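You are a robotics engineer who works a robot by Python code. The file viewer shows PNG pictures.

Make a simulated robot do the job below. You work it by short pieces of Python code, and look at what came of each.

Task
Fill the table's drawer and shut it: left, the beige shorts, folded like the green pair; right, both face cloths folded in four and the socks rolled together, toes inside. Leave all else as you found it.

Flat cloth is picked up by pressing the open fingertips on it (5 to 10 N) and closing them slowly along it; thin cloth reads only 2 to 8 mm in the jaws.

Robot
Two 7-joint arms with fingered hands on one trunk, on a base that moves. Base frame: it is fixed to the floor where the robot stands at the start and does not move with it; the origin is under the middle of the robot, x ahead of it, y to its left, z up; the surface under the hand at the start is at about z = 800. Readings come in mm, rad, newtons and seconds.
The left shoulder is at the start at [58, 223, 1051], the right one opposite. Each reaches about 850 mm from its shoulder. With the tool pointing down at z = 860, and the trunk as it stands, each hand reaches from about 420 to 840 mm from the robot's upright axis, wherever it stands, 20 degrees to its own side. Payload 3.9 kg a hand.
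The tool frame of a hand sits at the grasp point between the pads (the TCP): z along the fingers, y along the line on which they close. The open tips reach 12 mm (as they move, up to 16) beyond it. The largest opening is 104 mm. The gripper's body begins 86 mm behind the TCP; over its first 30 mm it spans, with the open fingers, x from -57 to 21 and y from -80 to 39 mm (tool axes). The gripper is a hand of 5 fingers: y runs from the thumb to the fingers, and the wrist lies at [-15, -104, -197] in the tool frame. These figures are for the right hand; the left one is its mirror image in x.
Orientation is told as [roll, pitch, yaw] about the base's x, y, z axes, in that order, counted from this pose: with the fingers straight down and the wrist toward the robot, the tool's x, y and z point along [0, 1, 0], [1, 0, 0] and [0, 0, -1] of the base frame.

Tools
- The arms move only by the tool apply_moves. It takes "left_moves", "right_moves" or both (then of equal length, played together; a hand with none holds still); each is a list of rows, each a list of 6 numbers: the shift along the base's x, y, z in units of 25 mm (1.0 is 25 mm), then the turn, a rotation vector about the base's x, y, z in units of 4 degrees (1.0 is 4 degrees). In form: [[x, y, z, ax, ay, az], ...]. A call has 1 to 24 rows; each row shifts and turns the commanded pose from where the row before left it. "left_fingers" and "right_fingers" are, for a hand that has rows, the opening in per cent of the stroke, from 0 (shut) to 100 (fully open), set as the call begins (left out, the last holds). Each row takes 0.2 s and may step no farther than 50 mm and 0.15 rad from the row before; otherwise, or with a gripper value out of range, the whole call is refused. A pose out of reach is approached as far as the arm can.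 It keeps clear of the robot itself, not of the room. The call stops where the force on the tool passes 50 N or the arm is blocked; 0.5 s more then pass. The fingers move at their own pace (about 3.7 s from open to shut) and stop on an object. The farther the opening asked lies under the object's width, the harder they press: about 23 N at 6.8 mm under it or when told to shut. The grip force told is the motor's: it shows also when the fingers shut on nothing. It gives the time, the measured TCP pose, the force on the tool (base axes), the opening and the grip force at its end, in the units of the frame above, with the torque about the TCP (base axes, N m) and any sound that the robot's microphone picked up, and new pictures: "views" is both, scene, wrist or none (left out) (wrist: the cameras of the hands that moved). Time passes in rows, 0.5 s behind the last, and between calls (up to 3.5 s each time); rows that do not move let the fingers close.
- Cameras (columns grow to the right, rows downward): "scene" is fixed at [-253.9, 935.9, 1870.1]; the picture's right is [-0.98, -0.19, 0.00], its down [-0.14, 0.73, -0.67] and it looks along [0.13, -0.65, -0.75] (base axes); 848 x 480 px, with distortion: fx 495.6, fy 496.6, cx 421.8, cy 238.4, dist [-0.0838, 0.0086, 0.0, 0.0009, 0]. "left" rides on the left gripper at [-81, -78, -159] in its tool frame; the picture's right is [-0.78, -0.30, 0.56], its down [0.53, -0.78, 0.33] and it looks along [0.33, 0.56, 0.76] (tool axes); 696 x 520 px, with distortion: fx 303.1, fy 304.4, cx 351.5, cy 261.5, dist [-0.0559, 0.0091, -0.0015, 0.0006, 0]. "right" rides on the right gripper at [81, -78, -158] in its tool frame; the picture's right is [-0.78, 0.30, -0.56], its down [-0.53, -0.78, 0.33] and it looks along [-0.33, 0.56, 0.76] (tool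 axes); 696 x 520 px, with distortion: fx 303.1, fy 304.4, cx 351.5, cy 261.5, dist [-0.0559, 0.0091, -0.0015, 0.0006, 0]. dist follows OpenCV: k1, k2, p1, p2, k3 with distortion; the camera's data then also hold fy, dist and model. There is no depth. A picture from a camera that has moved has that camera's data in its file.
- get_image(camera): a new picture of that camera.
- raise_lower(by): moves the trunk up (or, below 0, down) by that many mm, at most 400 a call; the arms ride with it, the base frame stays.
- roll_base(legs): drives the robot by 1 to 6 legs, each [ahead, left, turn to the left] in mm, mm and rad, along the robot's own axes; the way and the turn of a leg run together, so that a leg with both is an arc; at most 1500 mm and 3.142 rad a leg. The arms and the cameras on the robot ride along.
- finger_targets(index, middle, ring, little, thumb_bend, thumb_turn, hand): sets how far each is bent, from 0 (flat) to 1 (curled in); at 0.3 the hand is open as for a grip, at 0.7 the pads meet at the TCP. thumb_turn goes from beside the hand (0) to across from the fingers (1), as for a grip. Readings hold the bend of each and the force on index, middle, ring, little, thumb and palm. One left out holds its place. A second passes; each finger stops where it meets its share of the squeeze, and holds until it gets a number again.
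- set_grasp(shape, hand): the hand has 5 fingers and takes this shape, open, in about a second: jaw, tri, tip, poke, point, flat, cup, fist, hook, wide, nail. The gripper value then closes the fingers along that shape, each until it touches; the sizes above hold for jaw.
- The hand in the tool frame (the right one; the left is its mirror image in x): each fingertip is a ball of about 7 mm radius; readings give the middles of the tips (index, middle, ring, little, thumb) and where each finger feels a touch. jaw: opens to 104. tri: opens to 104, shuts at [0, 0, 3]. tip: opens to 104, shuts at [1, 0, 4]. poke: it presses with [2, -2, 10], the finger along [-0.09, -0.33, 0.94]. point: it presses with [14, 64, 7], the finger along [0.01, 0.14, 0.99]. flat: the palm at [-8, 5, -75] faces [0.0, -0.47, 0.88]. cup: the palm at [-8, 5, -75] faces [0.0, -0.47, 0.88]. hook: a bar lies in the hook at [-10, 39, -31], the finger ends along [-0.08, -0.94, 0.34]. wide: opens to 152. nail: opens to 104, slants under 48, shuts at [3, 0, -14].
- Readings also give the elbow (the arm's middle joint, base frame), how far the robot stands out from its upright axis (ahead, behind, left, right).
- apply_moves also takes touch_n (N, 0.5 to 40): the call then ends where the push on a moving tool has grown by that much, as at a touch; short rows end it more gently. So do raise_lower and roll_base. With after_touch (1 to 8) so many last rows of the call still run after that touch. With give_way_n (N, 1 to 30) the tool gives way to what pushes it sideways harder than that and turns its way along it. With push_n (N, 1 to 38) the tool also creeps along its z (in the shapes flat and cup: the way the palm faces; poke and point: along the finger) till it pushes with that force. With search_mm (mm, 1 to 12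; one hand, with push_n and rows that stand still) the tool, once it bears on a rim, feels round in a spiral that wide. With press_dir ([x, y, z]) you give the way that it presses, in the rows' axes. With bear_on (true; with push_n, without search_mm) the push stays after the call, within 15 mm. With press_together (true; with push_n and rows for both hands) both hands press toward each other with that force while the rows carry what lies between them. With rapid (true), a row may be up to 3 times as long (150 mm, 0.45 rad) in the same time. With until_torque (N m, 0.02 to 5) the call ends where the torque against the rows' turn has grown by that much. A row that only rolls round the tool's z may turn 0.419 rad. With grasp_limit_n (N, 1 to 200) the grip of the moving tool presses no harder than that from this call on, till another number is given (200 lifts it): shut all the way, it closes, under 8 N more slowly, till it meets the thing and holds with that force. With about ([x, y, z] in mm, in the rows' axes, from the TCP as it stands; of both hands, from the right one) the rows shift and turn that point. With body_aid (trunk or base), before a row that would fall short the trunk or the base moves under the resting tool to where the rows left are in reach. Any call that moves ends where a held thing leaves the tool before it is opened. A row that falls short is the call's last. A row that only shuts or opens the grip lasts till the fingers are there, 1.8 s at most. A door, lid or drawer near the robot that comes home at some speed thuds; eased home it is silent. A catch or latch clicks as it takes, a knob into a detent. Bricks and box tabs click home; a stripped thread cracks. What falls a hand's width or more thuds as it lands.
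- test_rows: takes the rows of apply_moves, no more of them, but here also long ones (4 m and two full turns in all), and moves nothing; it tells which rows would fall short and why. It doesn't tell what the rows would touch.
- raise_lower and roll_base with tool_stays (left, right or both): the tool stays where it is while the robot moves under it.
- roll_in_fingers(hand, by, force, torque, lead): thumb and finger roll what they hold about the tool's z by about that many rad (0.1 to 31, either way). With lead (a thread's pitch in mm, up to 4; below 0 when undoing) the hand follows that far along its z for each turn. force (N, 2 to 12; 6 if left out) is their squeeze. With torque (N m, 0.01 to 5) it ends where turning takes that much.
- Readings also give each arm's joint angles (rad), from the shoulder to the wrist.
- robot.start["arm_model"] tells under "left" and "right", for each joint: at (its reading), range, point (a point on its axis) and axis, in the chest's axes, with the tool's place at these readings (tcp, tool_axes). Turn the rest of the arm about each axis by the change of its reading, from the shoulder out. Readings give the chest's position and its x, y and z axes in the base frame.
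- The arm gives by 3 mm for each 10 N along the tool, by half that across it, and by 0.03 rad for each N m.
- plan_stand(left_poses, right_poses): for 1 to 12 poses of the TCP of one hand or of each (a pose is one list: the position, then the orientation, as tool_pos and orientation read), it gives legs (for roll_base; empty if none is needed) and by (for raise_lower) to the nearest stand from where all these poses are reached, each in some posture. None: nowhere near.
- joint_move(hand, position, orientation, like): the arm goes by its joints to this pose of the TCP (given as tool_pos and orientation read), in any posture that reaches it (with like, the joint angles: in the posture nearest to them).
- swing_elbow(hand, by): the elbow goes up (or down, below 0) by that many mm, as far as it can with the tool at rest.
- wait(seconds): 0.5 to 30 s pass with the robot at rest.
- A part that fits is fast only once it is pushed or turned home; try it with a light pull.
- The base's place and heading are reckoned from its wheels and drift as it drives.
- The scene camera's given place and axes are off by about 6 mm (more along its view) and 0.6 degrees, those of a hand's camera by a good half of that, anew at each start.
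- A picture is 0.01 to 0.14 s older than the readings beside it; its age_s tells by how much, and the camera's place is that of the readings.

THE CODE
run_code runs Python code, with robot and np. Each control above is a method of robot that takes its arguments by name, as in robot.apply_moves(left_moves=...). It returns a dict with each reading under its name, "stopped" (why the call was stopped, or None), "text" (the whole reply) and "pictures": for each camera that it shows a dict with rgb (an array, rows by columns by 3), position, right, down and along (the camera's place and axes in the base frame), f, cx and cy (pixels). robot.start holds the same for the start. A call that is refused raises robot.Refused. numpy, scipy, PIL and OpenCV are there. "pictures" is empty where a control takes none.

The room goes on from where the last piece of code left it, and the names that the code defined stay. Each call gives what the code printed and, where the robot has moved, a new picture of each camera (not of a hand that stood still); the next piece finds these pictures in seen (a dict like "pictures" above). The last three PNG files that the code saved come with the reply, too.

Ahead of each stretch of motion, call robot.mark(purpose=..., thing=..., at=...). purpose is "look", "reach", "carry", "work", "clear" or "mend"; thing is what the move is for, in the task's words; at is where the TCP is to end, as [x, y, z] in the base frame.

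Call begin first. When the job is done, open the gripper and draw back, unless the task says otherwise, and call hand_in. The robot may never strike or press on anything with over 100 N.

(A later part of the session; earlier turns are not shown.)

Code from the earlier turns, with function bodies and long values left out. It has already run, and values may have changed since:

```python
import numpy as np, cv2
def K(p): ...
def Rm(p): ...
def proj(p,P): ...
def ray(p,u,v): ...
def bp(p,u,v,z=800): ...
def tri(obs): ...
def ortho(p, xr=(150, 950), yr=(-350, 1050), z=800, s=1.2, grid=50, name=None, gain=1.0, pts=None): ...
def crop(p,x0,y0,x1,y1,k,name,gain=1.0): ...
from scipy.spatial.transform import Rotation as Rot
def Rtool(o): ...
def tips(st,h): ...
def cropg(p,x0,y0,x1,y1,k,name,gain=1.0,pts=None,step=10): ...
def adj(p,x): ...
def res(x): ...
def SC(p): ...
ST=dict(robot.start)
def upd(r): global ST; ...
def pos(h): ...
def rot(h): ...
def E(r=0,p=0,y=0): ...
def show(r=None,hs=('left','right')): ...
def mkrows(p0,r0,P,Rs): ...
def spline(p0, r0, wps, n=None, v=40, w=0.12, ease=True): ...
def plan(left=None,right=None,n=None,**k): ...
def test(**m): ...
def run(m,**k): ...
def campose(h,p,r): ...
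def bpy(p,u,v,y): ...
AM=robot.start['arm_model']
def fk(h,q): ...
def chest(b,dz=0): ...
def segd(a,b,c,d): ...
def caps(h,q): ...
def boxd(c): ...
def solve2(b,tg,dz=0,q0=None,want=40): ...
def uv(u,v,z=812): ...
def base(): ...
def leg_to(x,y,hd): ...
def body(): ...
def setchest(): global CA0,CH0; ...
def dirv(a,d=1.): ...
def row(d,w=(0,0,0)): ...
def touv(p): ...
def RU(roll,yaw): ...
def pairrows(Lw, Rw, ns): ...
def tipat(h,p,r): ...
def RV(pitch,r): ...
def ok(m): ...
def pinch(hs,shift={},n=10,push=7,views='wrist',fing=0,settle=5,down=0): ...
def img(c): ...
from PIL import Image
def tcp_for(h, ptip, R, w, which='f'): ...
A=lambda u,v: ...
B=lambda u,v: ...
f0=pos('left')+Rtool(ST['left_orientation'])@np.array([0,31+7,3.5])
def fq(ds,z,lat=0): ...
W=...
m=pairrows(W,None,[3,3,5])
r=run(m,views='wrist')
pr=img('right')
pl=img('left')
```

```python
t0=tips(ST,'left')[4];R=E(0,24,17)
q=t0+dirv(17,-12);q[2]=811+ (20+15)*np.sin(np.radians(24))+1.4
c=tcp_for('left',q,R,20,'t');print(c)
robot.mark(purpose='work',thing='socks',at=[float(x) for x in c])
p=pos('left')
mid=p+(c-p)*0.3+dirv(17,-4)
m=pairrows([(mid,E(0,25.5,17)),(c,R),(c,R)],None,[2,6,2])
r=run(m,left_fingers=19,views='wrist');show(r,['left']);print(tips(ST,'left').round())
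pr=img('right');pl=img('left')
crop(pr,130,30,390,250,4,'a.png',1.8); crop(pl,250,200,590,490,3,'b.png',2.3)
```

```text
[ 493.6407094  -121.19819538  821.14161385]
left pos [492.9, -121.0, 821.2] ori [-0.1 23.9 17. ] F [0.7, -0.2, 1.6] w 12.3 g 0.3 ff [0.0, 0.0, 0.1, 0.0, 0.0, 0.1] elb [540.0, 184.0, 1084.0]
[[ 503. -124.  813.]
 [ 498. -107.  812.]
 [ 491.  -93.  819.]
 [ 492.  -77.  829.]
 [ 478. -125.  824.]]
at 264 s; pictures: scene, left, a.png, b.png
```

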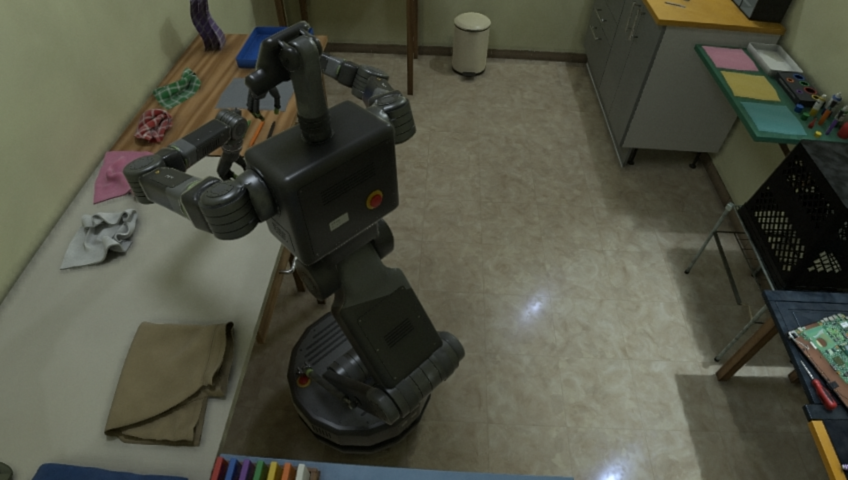

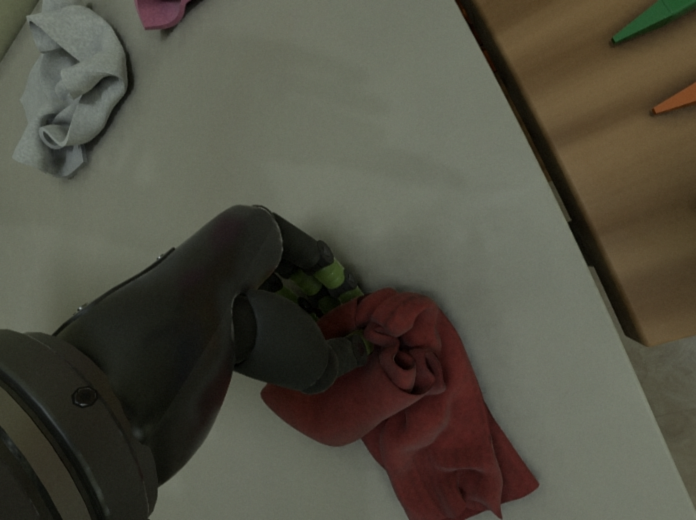

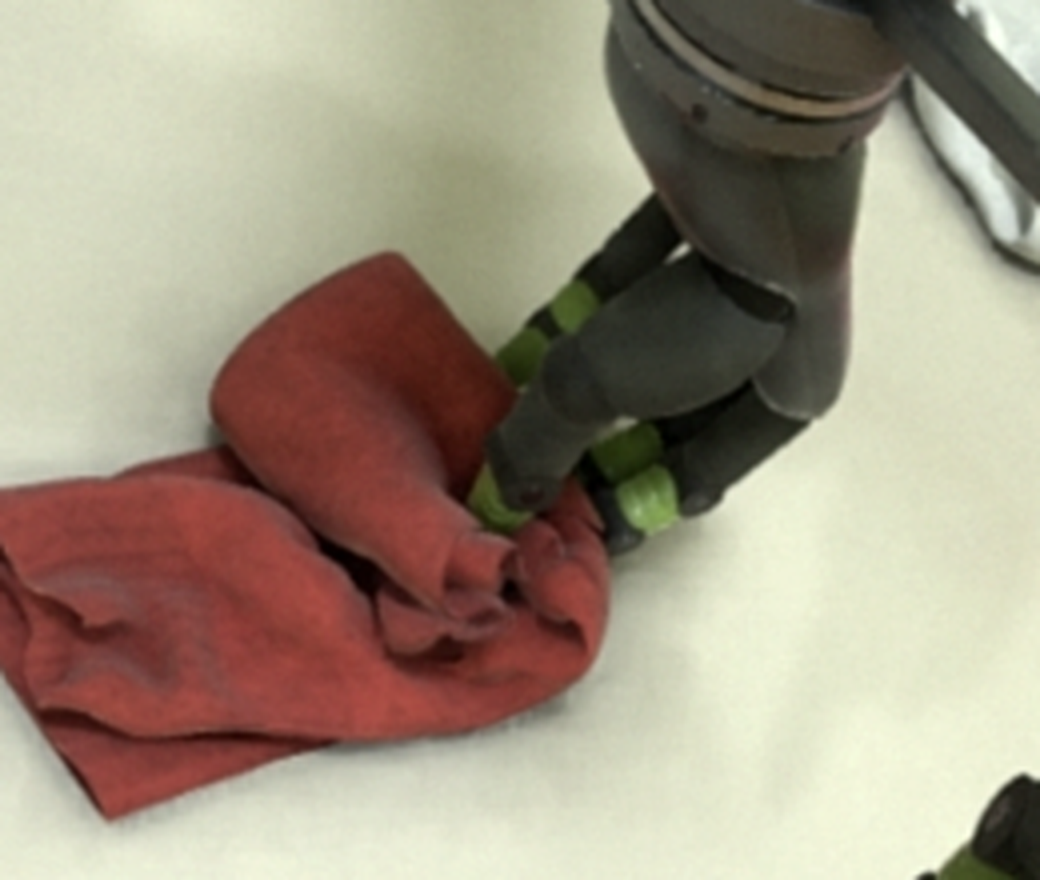

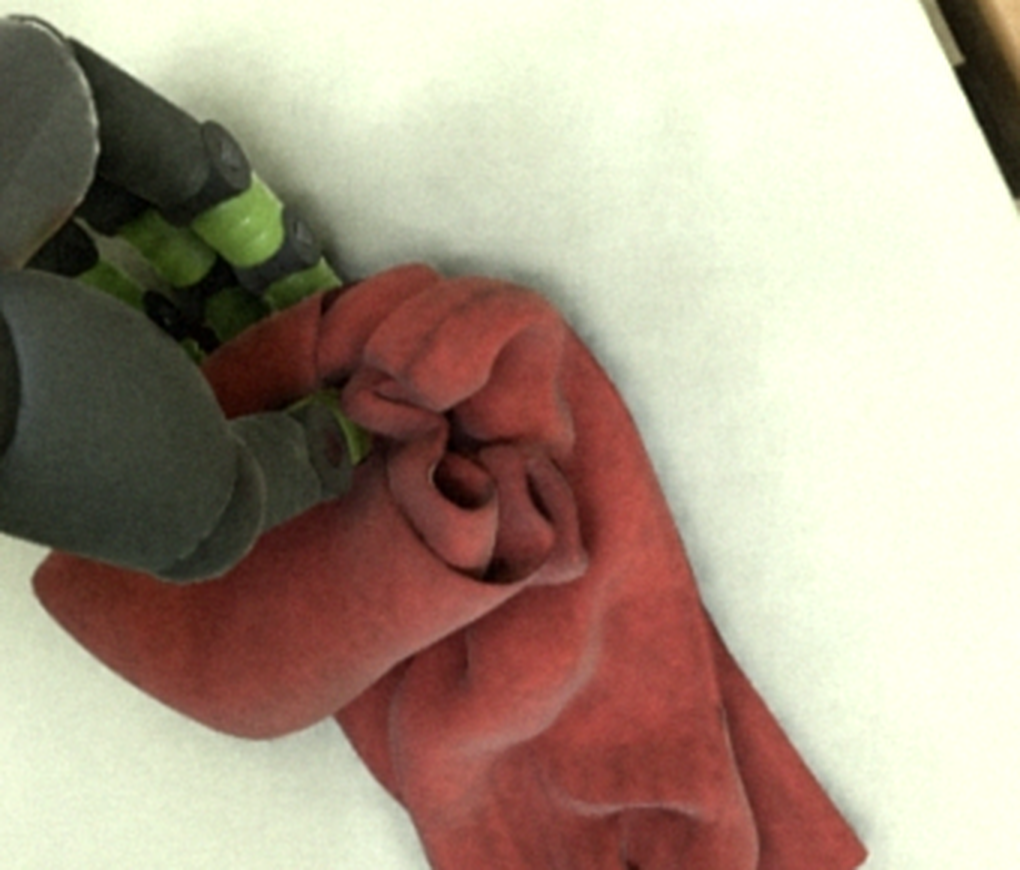

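```python
p0=pos('left')
p2=p0+dirv(17,-52)+[0,0,38]
m=plan(left=[(p0+dirv(17,-6)+[0,0,20],E(0,4,17)),(p0+dirv(17,-24)+[0,0,36],E(0,-22,17)),(p2,E(0,-48,17))],n=13)
print(robot.test_rows(**m)['text'][:300])
robot.mark(purpose='work',thing='socks',at=[float(x) for x in p2])
r=run(m,views='wrist');show(r,['left'])
pr=img('right');pl=img('left')
crop(pr,100,50,360,270,4,'a.png',1.8); crop(pl,230,230,570,520,3,'b.png',2.3)
```

```text
left hand would fall short: row 11, 12, 13 (row 11: joint 2, 6 at its end (1 is at the shoulder); short by 5.0 mm and 0.07 rad; no clear posture reaches the last pose from here; it does with the base -71.0 mm ahead and -71.0 to the left; it does with the tool turned by [-0.157, 0.506, 0.0] rad about
left pos [458.9, -131.7, 858.1] ori [  0.2 -35.2  16.7] F [0.3, 0.1, 0.1] w 12.0 g 1.0 ff [0.1, 0.0, 0.0, 0.0, 0.1, 0.0] elb [401.0, 22.0, 1148.0]
at 266 s; pictures: scene, left, a.png, b.png
```

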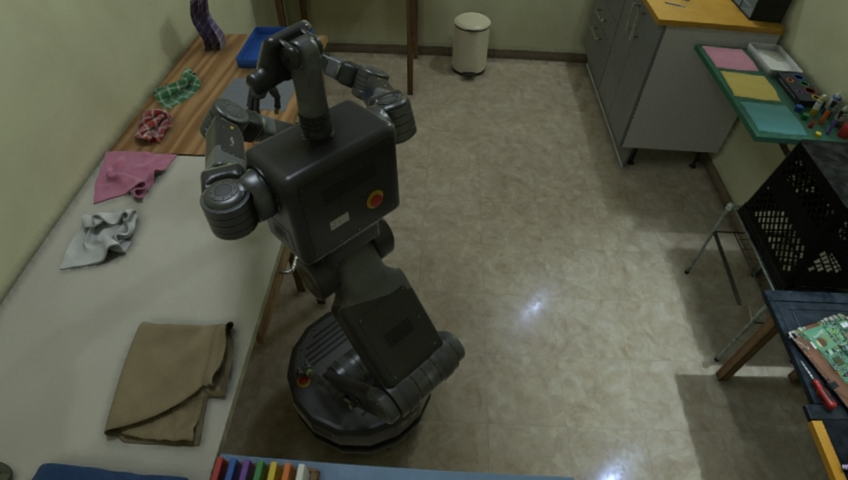

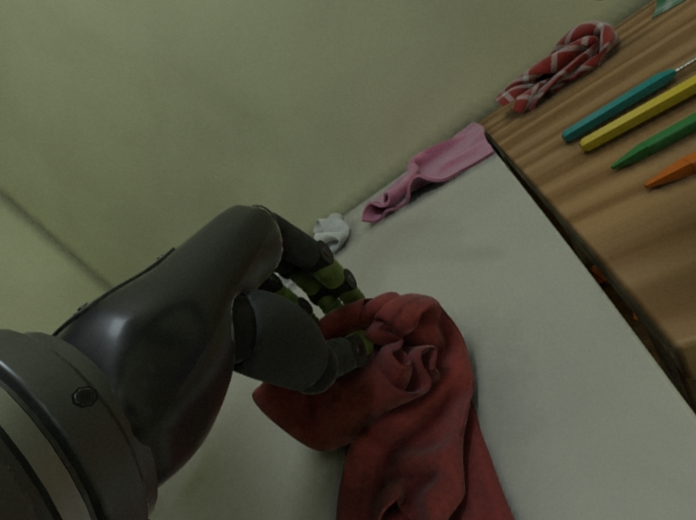

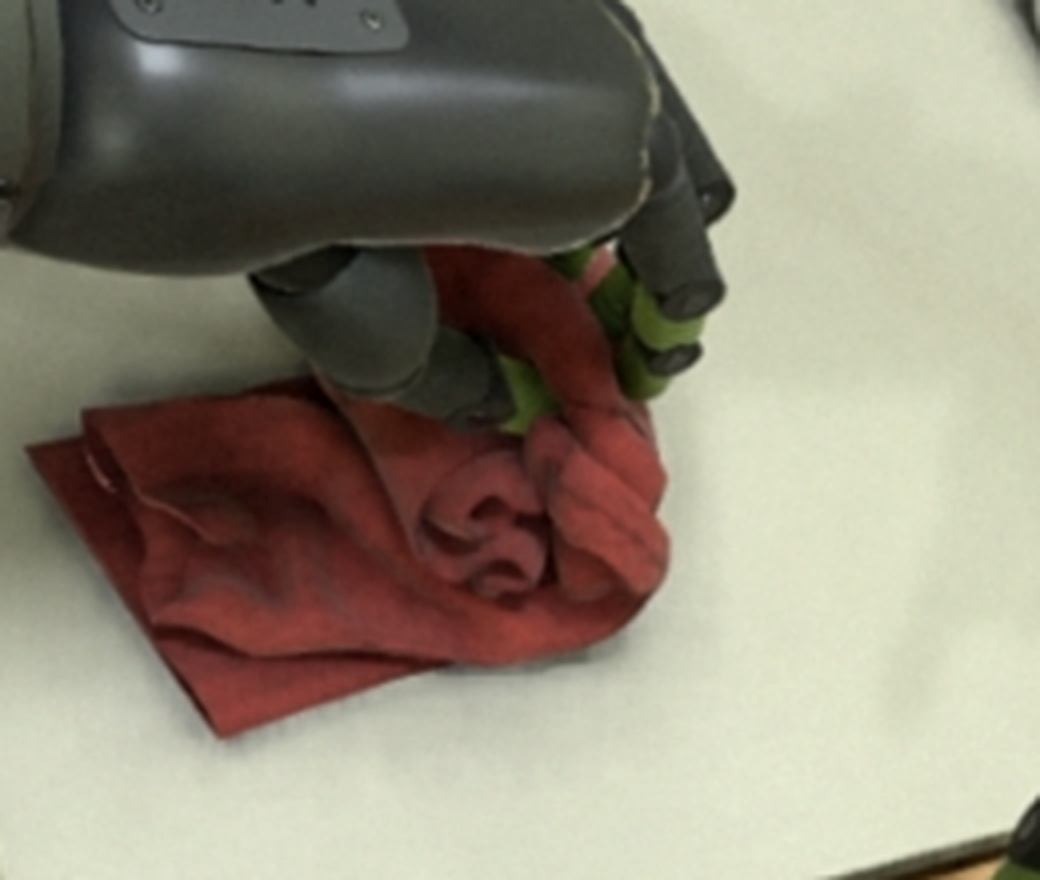

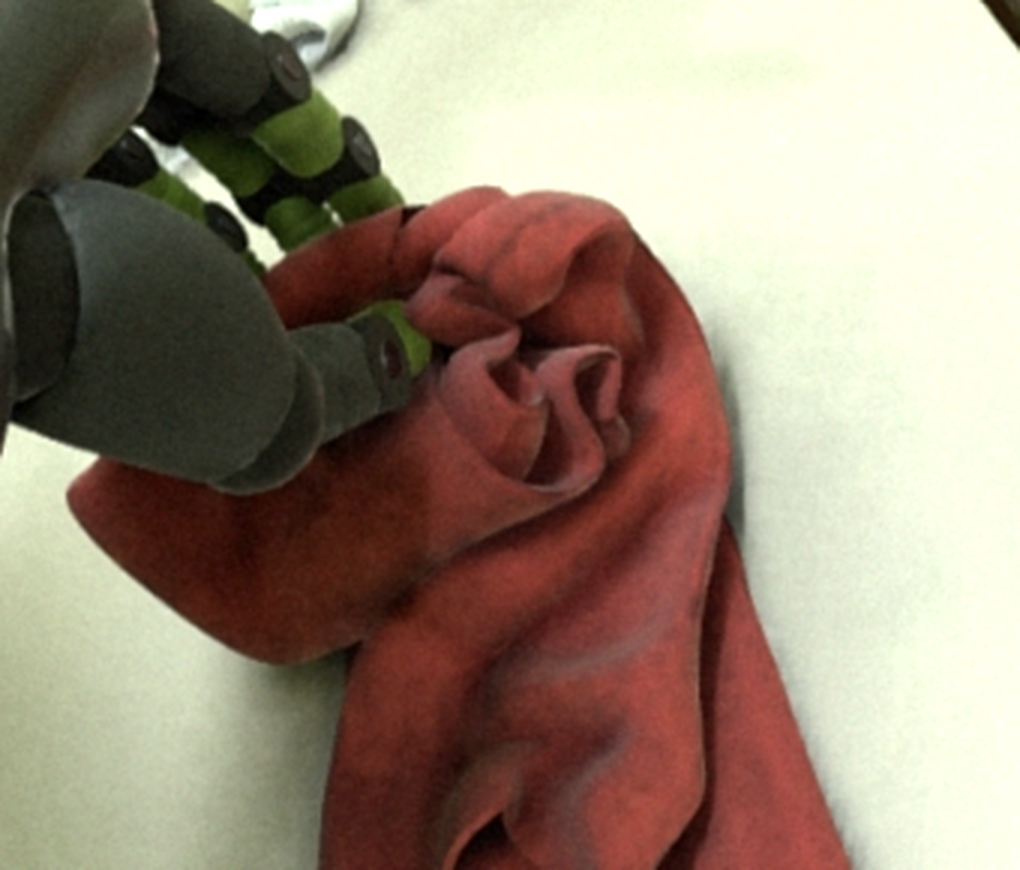

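```python
def go(m,**k):
    t=robot.test_rows(**{a:b[:24] for a,b in m.items()})['text'] if len(next(iter(m.values())))<=24 else None
    if t is None:
        n=len(next(iter(m.values())));f=int(np.ceil(n/24))
        # merge rows for the test
        mm={}
        for a,b in m.items():
            o=[]
            for i in range(0,n,f):
                c=np.array(b[i:i+f]);Rr=Rot.identity()
                for x in c: Rr=Rot.from_rotvec(np.radians(x[3:]*4))*Rr
                o.append([float(x) for x in c[:,:3].sum(0)]+[float(x) for x in np.degrees(Rr.as_rotvec())/4])
            mm[a]=o
        t=robot.test_rows(**mm)['text']
    if 'fall short' in t: raise RuntimeError(t[:700])
    return run(m,**k)
p0=pos('left')
pa=p0+dirv(17,75)+[0,0,2];pb=p0+dirv(17,52)+[0,0,-8]
m=pairrows([(pa,E(0,-48,17)),(pb,E(0,-51,17))],None,[7,4])
robot.mark(purpose='work',thing='socks',at=[float(x) for x in pb])
r=go(m,views='wrist');show(r,['left']);print(tips(ST,'left').round())
pr=img('right');pl=img('left')
crop(pr,130,30,390,250,4,'a.png',1.8); crop(pl,230,230,570,520,3,'b.png',2.3)
```

```text
Traceback (most recent call last):
  File "code84", line 21, in <module>
    r=go(m,views='wrist');show(r,['left']);print(tips(ST,'left').round())
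  File "code84", line 15, in go
    if 'fall short' in t: raise RuntimeError(t[:700])
                          ^^^^^^^^^^^^^^^^^^^^^^^^^^^
RuntimeError: left hand would fall short: row 10, 11 (row 10: joint 2, 6 at its end (1 is at the shoulder); short by 7.0 mm and 0.017 rad; no clear posture reaches the last pose from here; it does with the base -71.0 mm ahead and -71.0 to the left; it does with the tool turned by [-0.07, 0.244, 0.0] rad about the base axes; with body_aid the robot looks for a place from which the rows are in reach)
left fingertips at the last pose, as now bent (base frame): [[520.0, -119.0, 856.0], [515.0, -103.0, 857.0], [504.0, -88.0, 856.0], [492.0, -76.0, 864.0], [502.0, -119.0, 837.0]]
at 266 s; pictures: scene
```

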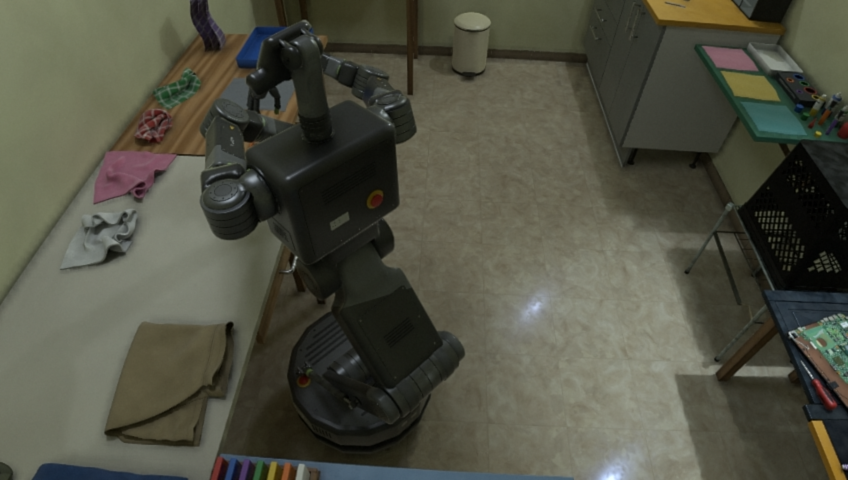

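```python
pa=p0+dirv(17,118)+[0,0,2];pb=p0+dirv(17,95)+[0,0,-8]
m=pairrows([(pa,E(0,-46,17)),(pb,E(0,-51,17))],None,[8,4])
robot.mark(purpose='work',thing='socks',at=[float(x) for x in pb])
r=go(m,views='wrist');show(r,['left']);print(tips(ST,'left').round())
pr=img('right');pl=img('left')
crop(pr,150,30,410,250,4,'a.png',1.8); crop(pl,230,230,570,520,3,'b.png',2.3)
```

```text
left pos [549.3, -104.3, 849.8] ori [ -0.5 -50.9  17.2] F [0.4, 0.2, 1.0] w 12.0 g 0.2 ff [0.0, 0.0, 0.0, 0.1, 0.0, 0.1] elb [414.0, 32.0, 1123.0]
[[ 561. -107.  856.]
 [ 556.  -90.  856.]
 [ 545.  -77.  855.]
 [ 533.  -65.  863.]
 [ 543. -106.  836.]]
at 269 s; pictures: scene, left, a.png, b.png
```

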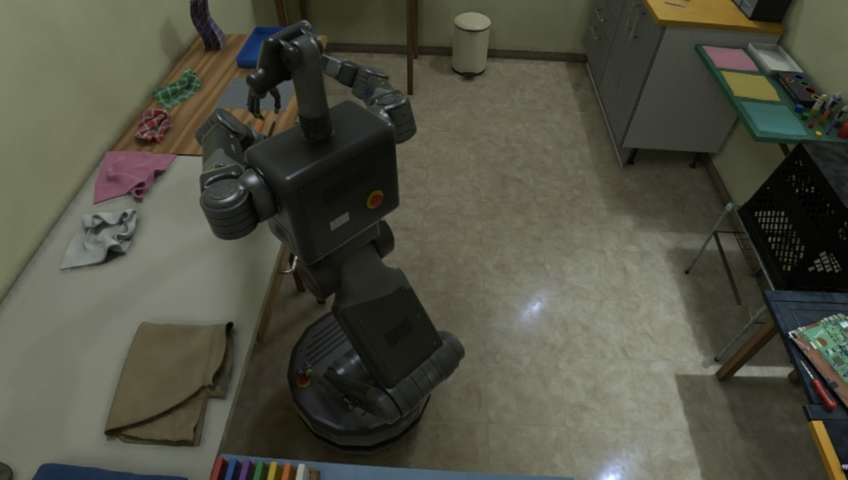

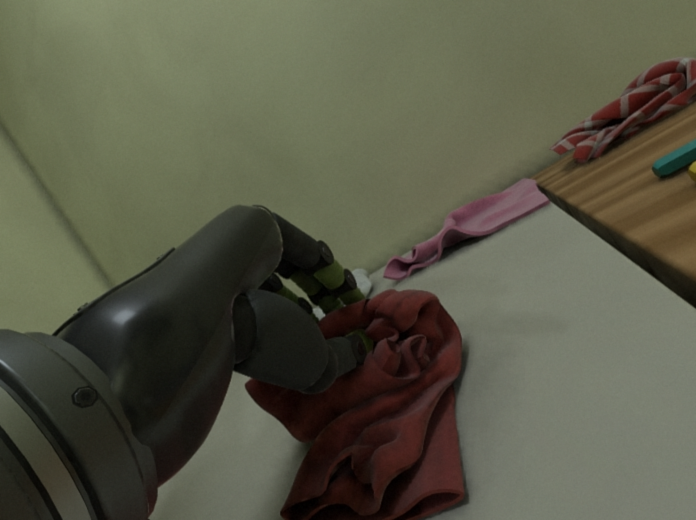

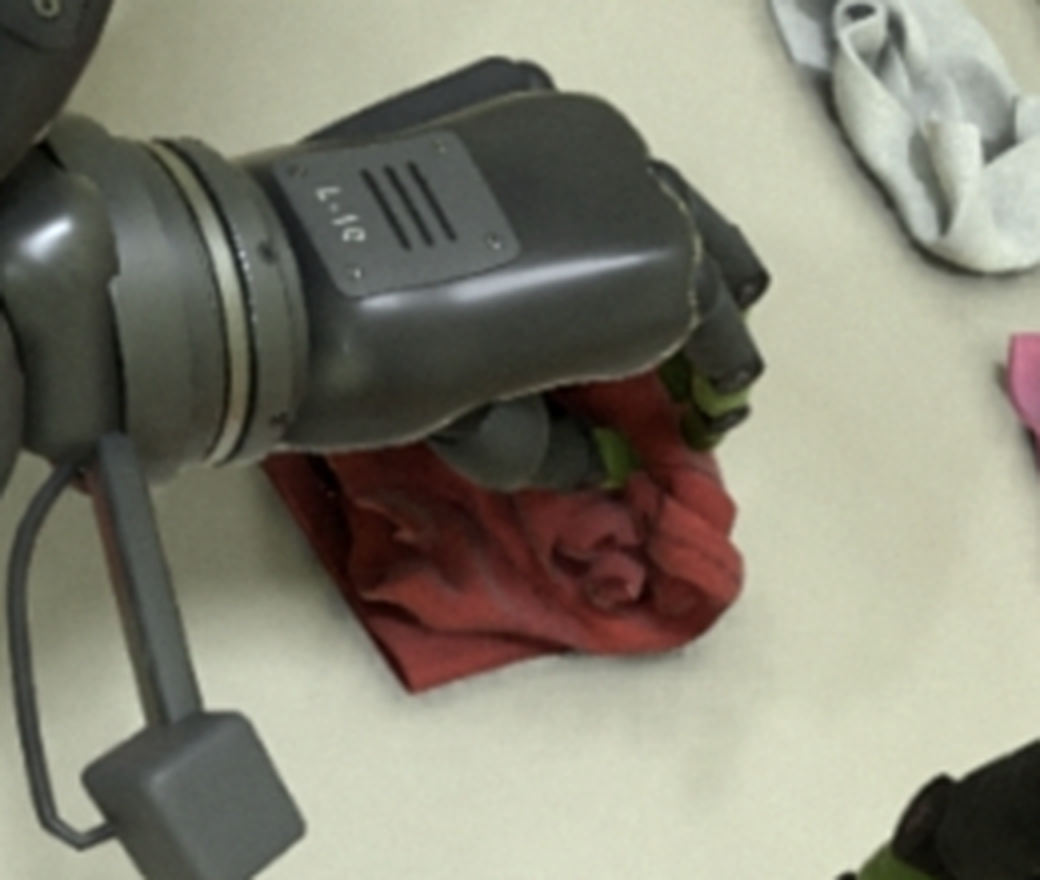

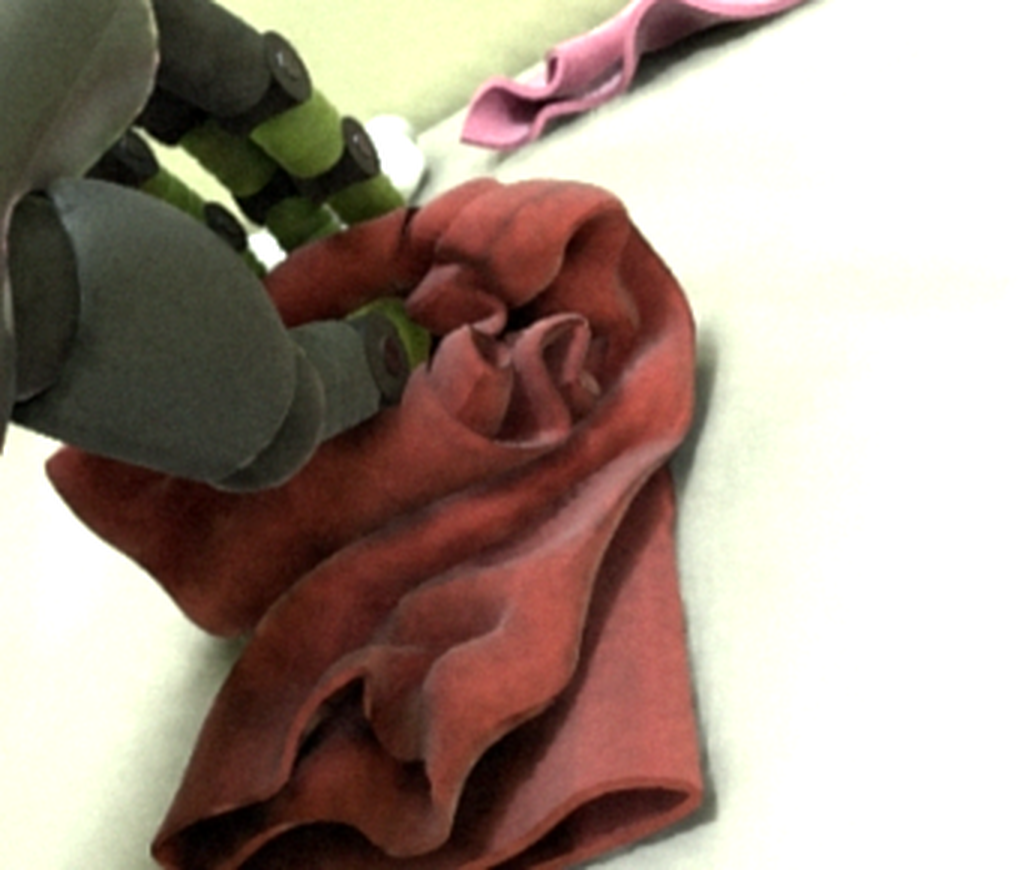

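```python
f0=pos('left')+Rtool(ST['left_orientation'])@np.array([0,6+7,3.5]);print(f0)
W=[]
for k,(ds,z,pit,w) in enumerate([(0,f0[2]+3,-37,27),(-5,f0[2]+1,-22,44),(-16,f0[2]-3,-6,60),(-48,845,12,62)]):
    R=E(0,pit,17);q=f0+dirv(17,ds);q[2]=z
    c=tcp_for('left',q,R,w);W.append((c,R));print(c.round(),(c+Rtool(R.as_euler('xyz'))@np.array([0,-w/2-8,2])).round())
m=pairrows(W,None,[3,3,3,5])
robot.mark(purpose='work',thing='socks',at=[float(x) for x in W[-1][0]])
r=go(m,left_fingers=60,views='wrist');show(r,['left']);print(tips(ST,'left').round())
pr=img('right');pl=img('left')
crop(pr,150,30,410,250,4,'a.png',1.8); crop(pl,230,170,570,460,3,'b.png',2.3)
```

```text
[ 559.73945632 -101.10366997  857.67726007]
[ 542. -107.  851.] [ 527. -111.  837.]
[ 528. -111.  851.] [ 502. -119.  838.]
[ 509. -117.  854.] [ 473. -128.  848.]
[ 479. -126.  856.] [ 442. -137.  862.]
left pos [479.4, -125.6, 856.9] ori [ 0.1 11.9 17. ] F [0.1, 0.2, 0.1] w 61.0 g 0.2 ff [0.0, 0.1, 0.0, 0.0, 0.1, 0.0] elb [529.0, 148.0, 1127.0]
[[ 516. -120.  846.]
 [ 512. -104.  844.]
 [ 508.  -88.  849.]
 [ 507.  -74.  861.]
 [ 442. -137.  862.]]
at 272 s; pictures: scene, left, a.png, b.png
```

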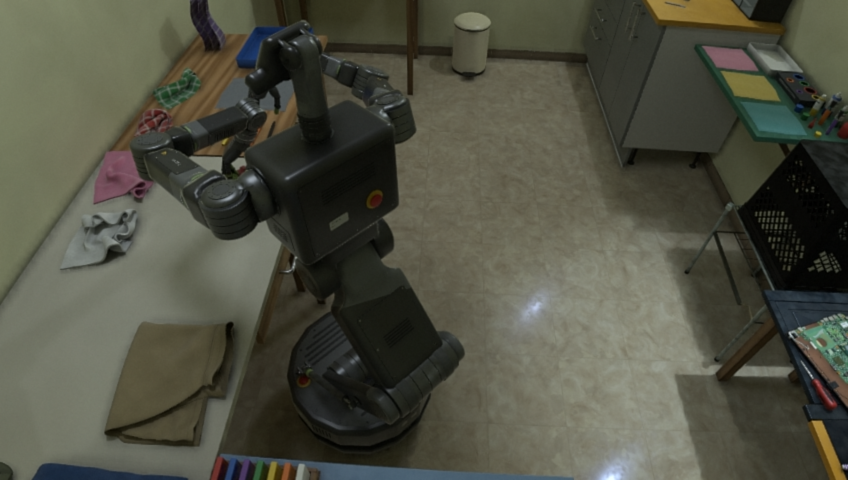

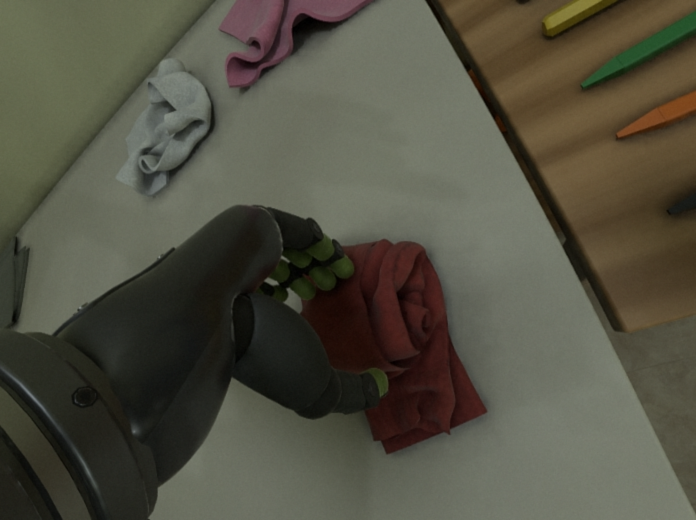

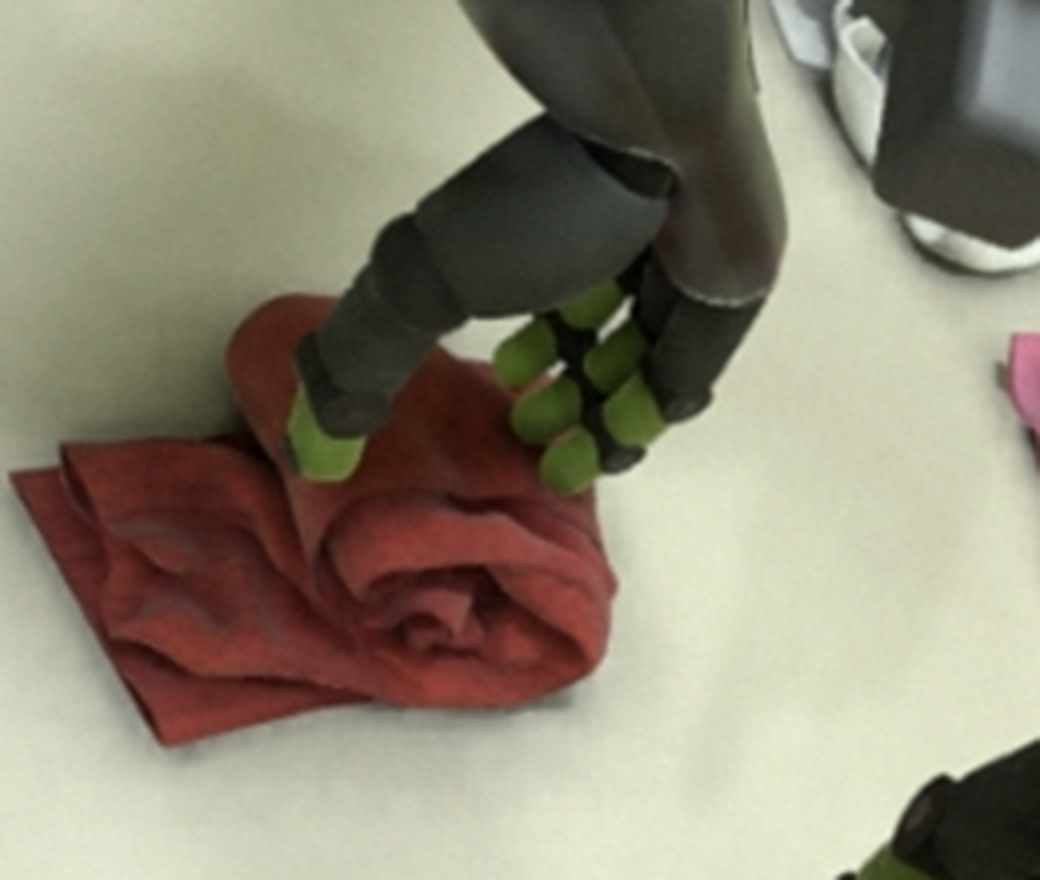

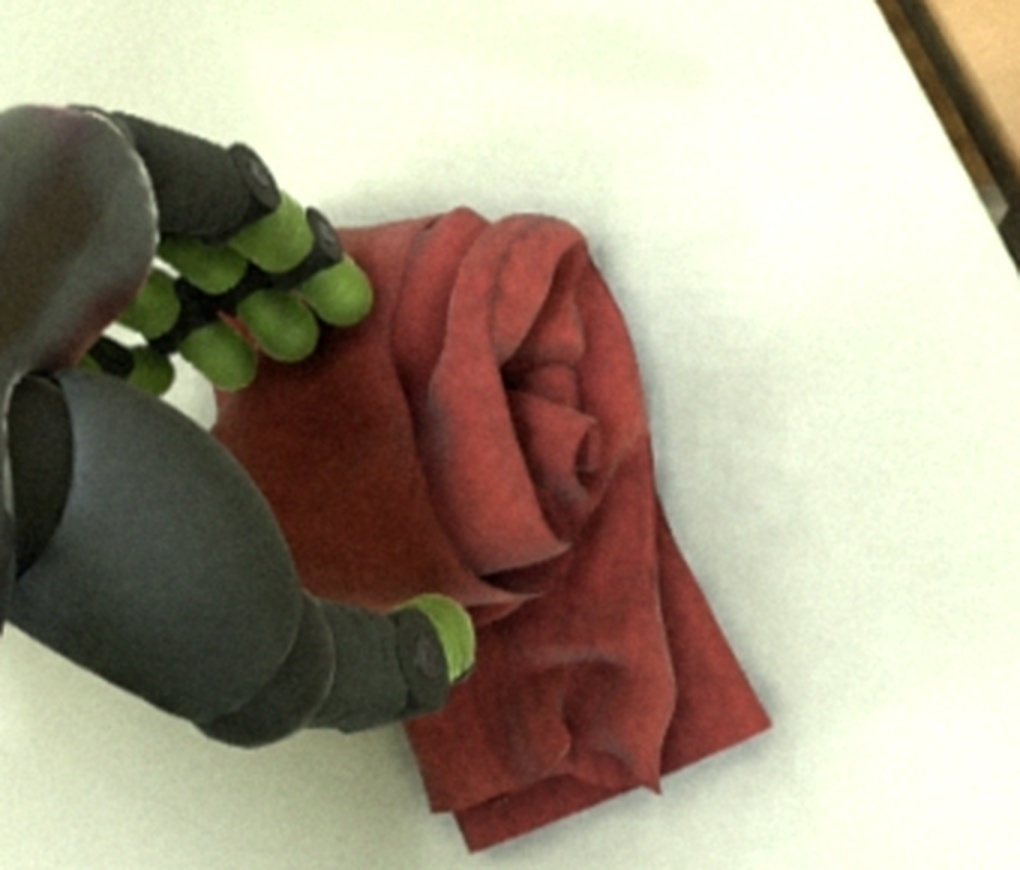

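```python
o1=ortho(pl,(370,620),(-220,-20),z=808,s=4,gain=2,pts=tips(ST,'left'))
o2=ortho(pl,(370,620),(-220,-20),z=835,s=4,gain=2,pts=tips(ST,'left'))
Image.fromarray(np.hstack([o1,o2])).save('a.png')
o1=ortho(pr,(370,620),(-220,-20),z=808,s=4,gain=2,pts=tips(ST,'left'))
o2=ortho(pr,(370,620),(-220,-20),z=835,s=4,gain=2,pts=tips(ST,'left'))
Image.fromarray(np.hstack([o1,o2])).save('b.png')
```

```text
at 272 s; pictures: a.png, b.png
```

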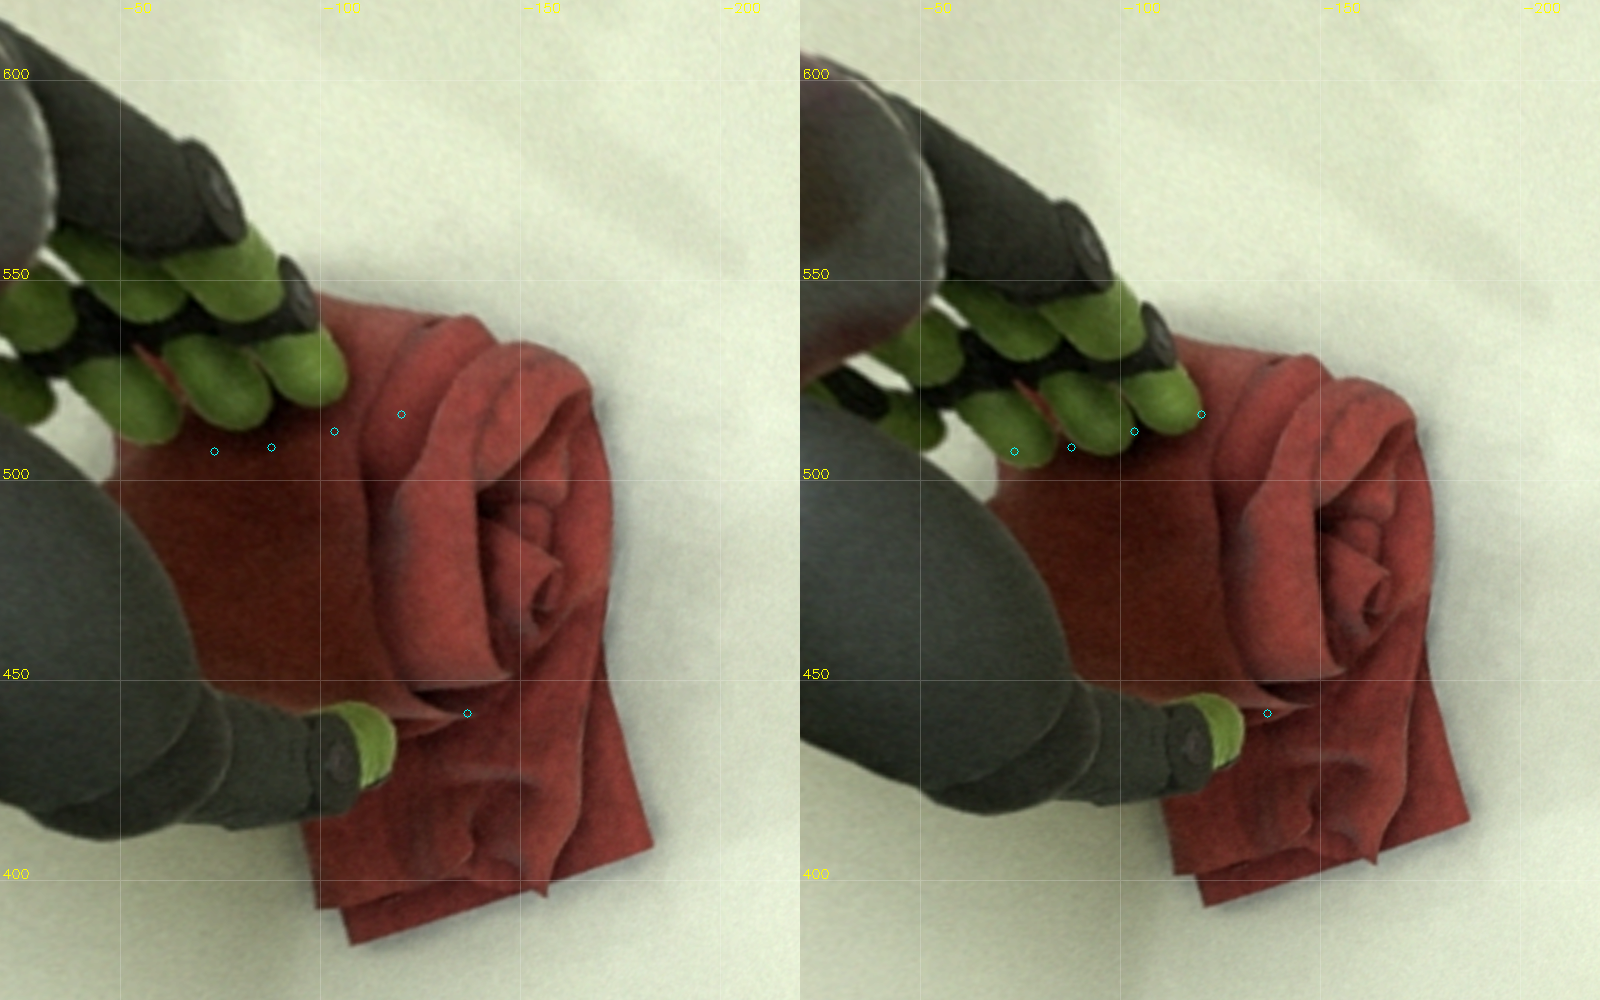

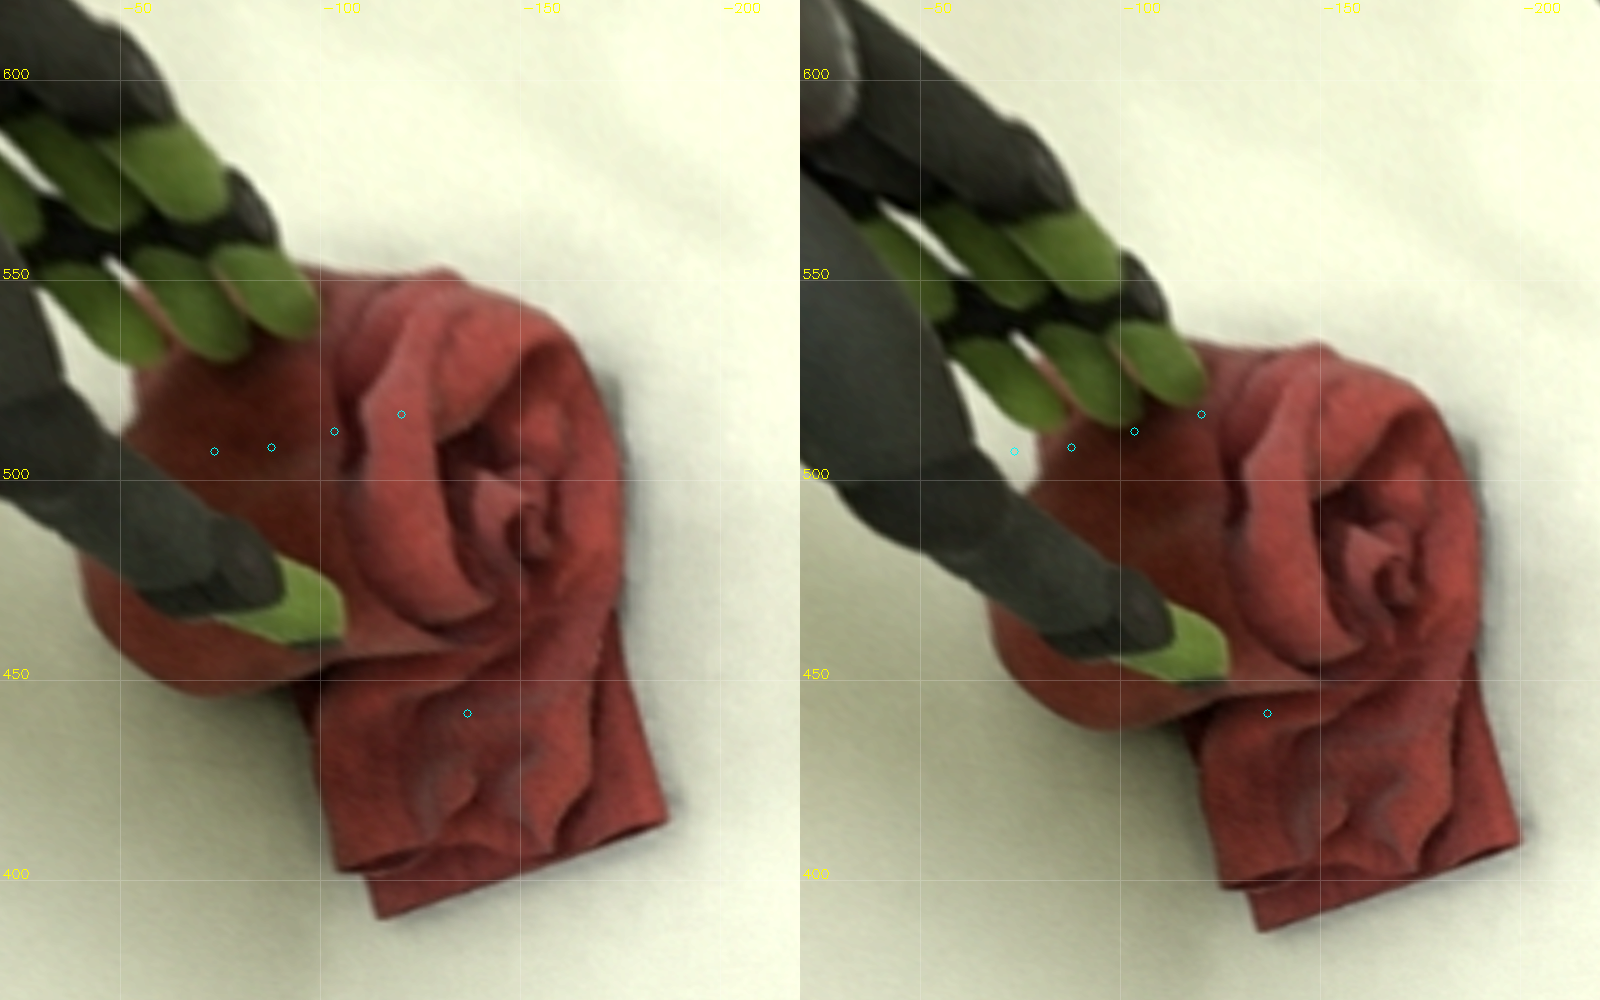

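```python
setchest()
YA=10
def pinpose(pt,w,zf):
    d=w+15;pit=-np.degrees(np.arcsin(np.clip((zf-pt[2]+0.5)/d,-1,1)));R=E(0,pit,YA)
    return tcp_for('left',pt,R,w,'t')+Rtool(R.as_euler('xyz'))@np.array([0,0,-1.5]),R
pin=np.array([410,-132,811.])
PP=[pinpose(pin,12,823),pinpose(pin,75,823),pinpose(pin,104,838),pinpose(pin,28,841)]
for c,R in PP: print(c.round(),R.as_euler('xyz',degrees=True).round())
print(robot.plan_stand(left_poses=[list(map(float,c))+list(map(float,R.as_euler('xyz'))) for c,R in PP]))
q0={h:np.array(ST[h+'_joints']) for h in ('left','right')} if 'left_joints' in ST else None
print([k for k in ST if 'joint' in k], AM['left']['range'])
for b in [(96,143,-36),(20,110,-30),(0,100,-36),(-20,60,-25),(-40,40,-20),(-60,0,-12),(-80,-40,-5)]:
    print(b,[ (solve2(b,{'left':P},q0=q0)) for P in (PP[0],PP[3])])
```

```text
[ 421. -130.  821.] [  0. -28.  10.]
[ 454. -124.  821.] [-0. -8. 10.]
[ 467. -122.  828.] [  0. -13.  10.]
[ 423. -130.  829.] [  0. -45.  10.]
{'stopped': None, 'text': 'legs: [[75.0, -75.0, 0.0]]\nby: 0.0', 'legs': [[75.0, -75.0, 0.0]], 'by': 0.0, 'pictures': {}}
['left_joint angles', 'right_joint angles', "left joints allow a turn about the tool's z of", "right joints allow a turn about the tool's z of"] [[-1.15192, 2.96706], [-0.40143, 2.56563], [-2.56563, 2.56563], [0.03491, 2.51327], [-2.86234, 2.86234], [-2.00713, 2.00713], [-3.00197, 3.00197]]
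(96, 143, -36) [(({'left': (np.float64(0.0), np.float64(0.0), array([ 413.,   29., 1120.]))}, 155, 999), array([ 1.53, -0.36, -2.2 ,  1.42,  1.04, -1.98,  2.67])), (({'left': (np.float64(0.6), np.float64(0.1), array([272., 143., 878.]))}, 62, 999), array([ 0.42, -0.32, -1.13,  1.25, -1.27, -1.98,  1.5 ]))]
(20, 110, -30) [(({'left': (np.float64(0.0), np.float64(0.0), array([ 388.,   71., 1093.]))}, 185, 999), array([ 1.44, -0.17, -2.09,  1.47,  0.72, -1.98,  2.46])), (({'left': (np.float64(0.0), np.float64(0.0), array([269., 145., 890.]))}, 97, 999), array([ 0.6 , -0.15, -1.27,  1.34, -0.97, -1.98,  1.55]))]
(0, 100, -36) [(({'left': (np.float64(0.6), np.float64(0.0), array([273., 146., 880.]))}, 112, 999), array([ 0.56, -0.03, -1.02,  1.58, -0.76, -1.98,  1.44])), (({'left': (np.float64(0.6), np.float64(0.0), array([269., 145., 879.]))}, 109, 999), array([ 0.56, -0.03, -1.16,  1.45, -1.01, -1.98,  1.51]))]
(-20, 60, -25) [(({'left': (np.float64(0.0), np.float64(0.0), array([ 371.,   94., 1072.]))}, 189, 999), array([ 1.37, -0.03, -2.  ,  1.57,  0.5 , -1.98,  2.32])), (({'left': (np.float64(0.0), np.float64(0.0), array([268., 145., 901.]))}, 127, 999), array([ 0.7 , -0.01, -1.39,  1.46, -0.8 , -1.98,  1.6 ]))]
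(-40, 40, -20) [(({'left': (np.float64(0.0), np.float64(0.0), array([ 338.,  126., 1031.]))}, 193, 999), array([ 1.23,  0.02, -1.83,  1.56,  0.23, -1.96,  2.09])), (({'left': (np.float64(0.0), np.float64(0.0), array([256., 147., 915.]))}, 137, 999), array([ 0.77, -0.01, -1.47,  1.45, -0.7 , -1.94,  1.64]))]
(-60, 0, -12) [(({'left': (np.float64(0.0), np.float64(0.0), array([276., 152., 978.]))}, 179, 999), array([ 1.03,  0.05, -1.61,  1.56, -0.1 , -1.87,  1.79])), (({'left': (np.float64(0.0), np.float64(0.0), array([251., 143., 948.]))}, 156, 999), array([ 0.92,  0.  , -1.66,  1.47, -0.5 , -1.91,  1.77]))]
(-80, -40, -5) [(({'left': (np.float64(0.0), np.float64(0.0), array([239., 154., 984.]))}, 183, 999), array([ 1.06,  0.05, -1.63,  1.56, -0.09, -1.75,  1.75])), (({'left': (np.float64(0.0), np.float64(0.0), array([229., 141., 970.]))}, 170, 999), array([ 1.01,  0.01, -1.77,  1.49, -0.4 , -1.82,  1.83]))]
at 272 s; pictures: scene
```

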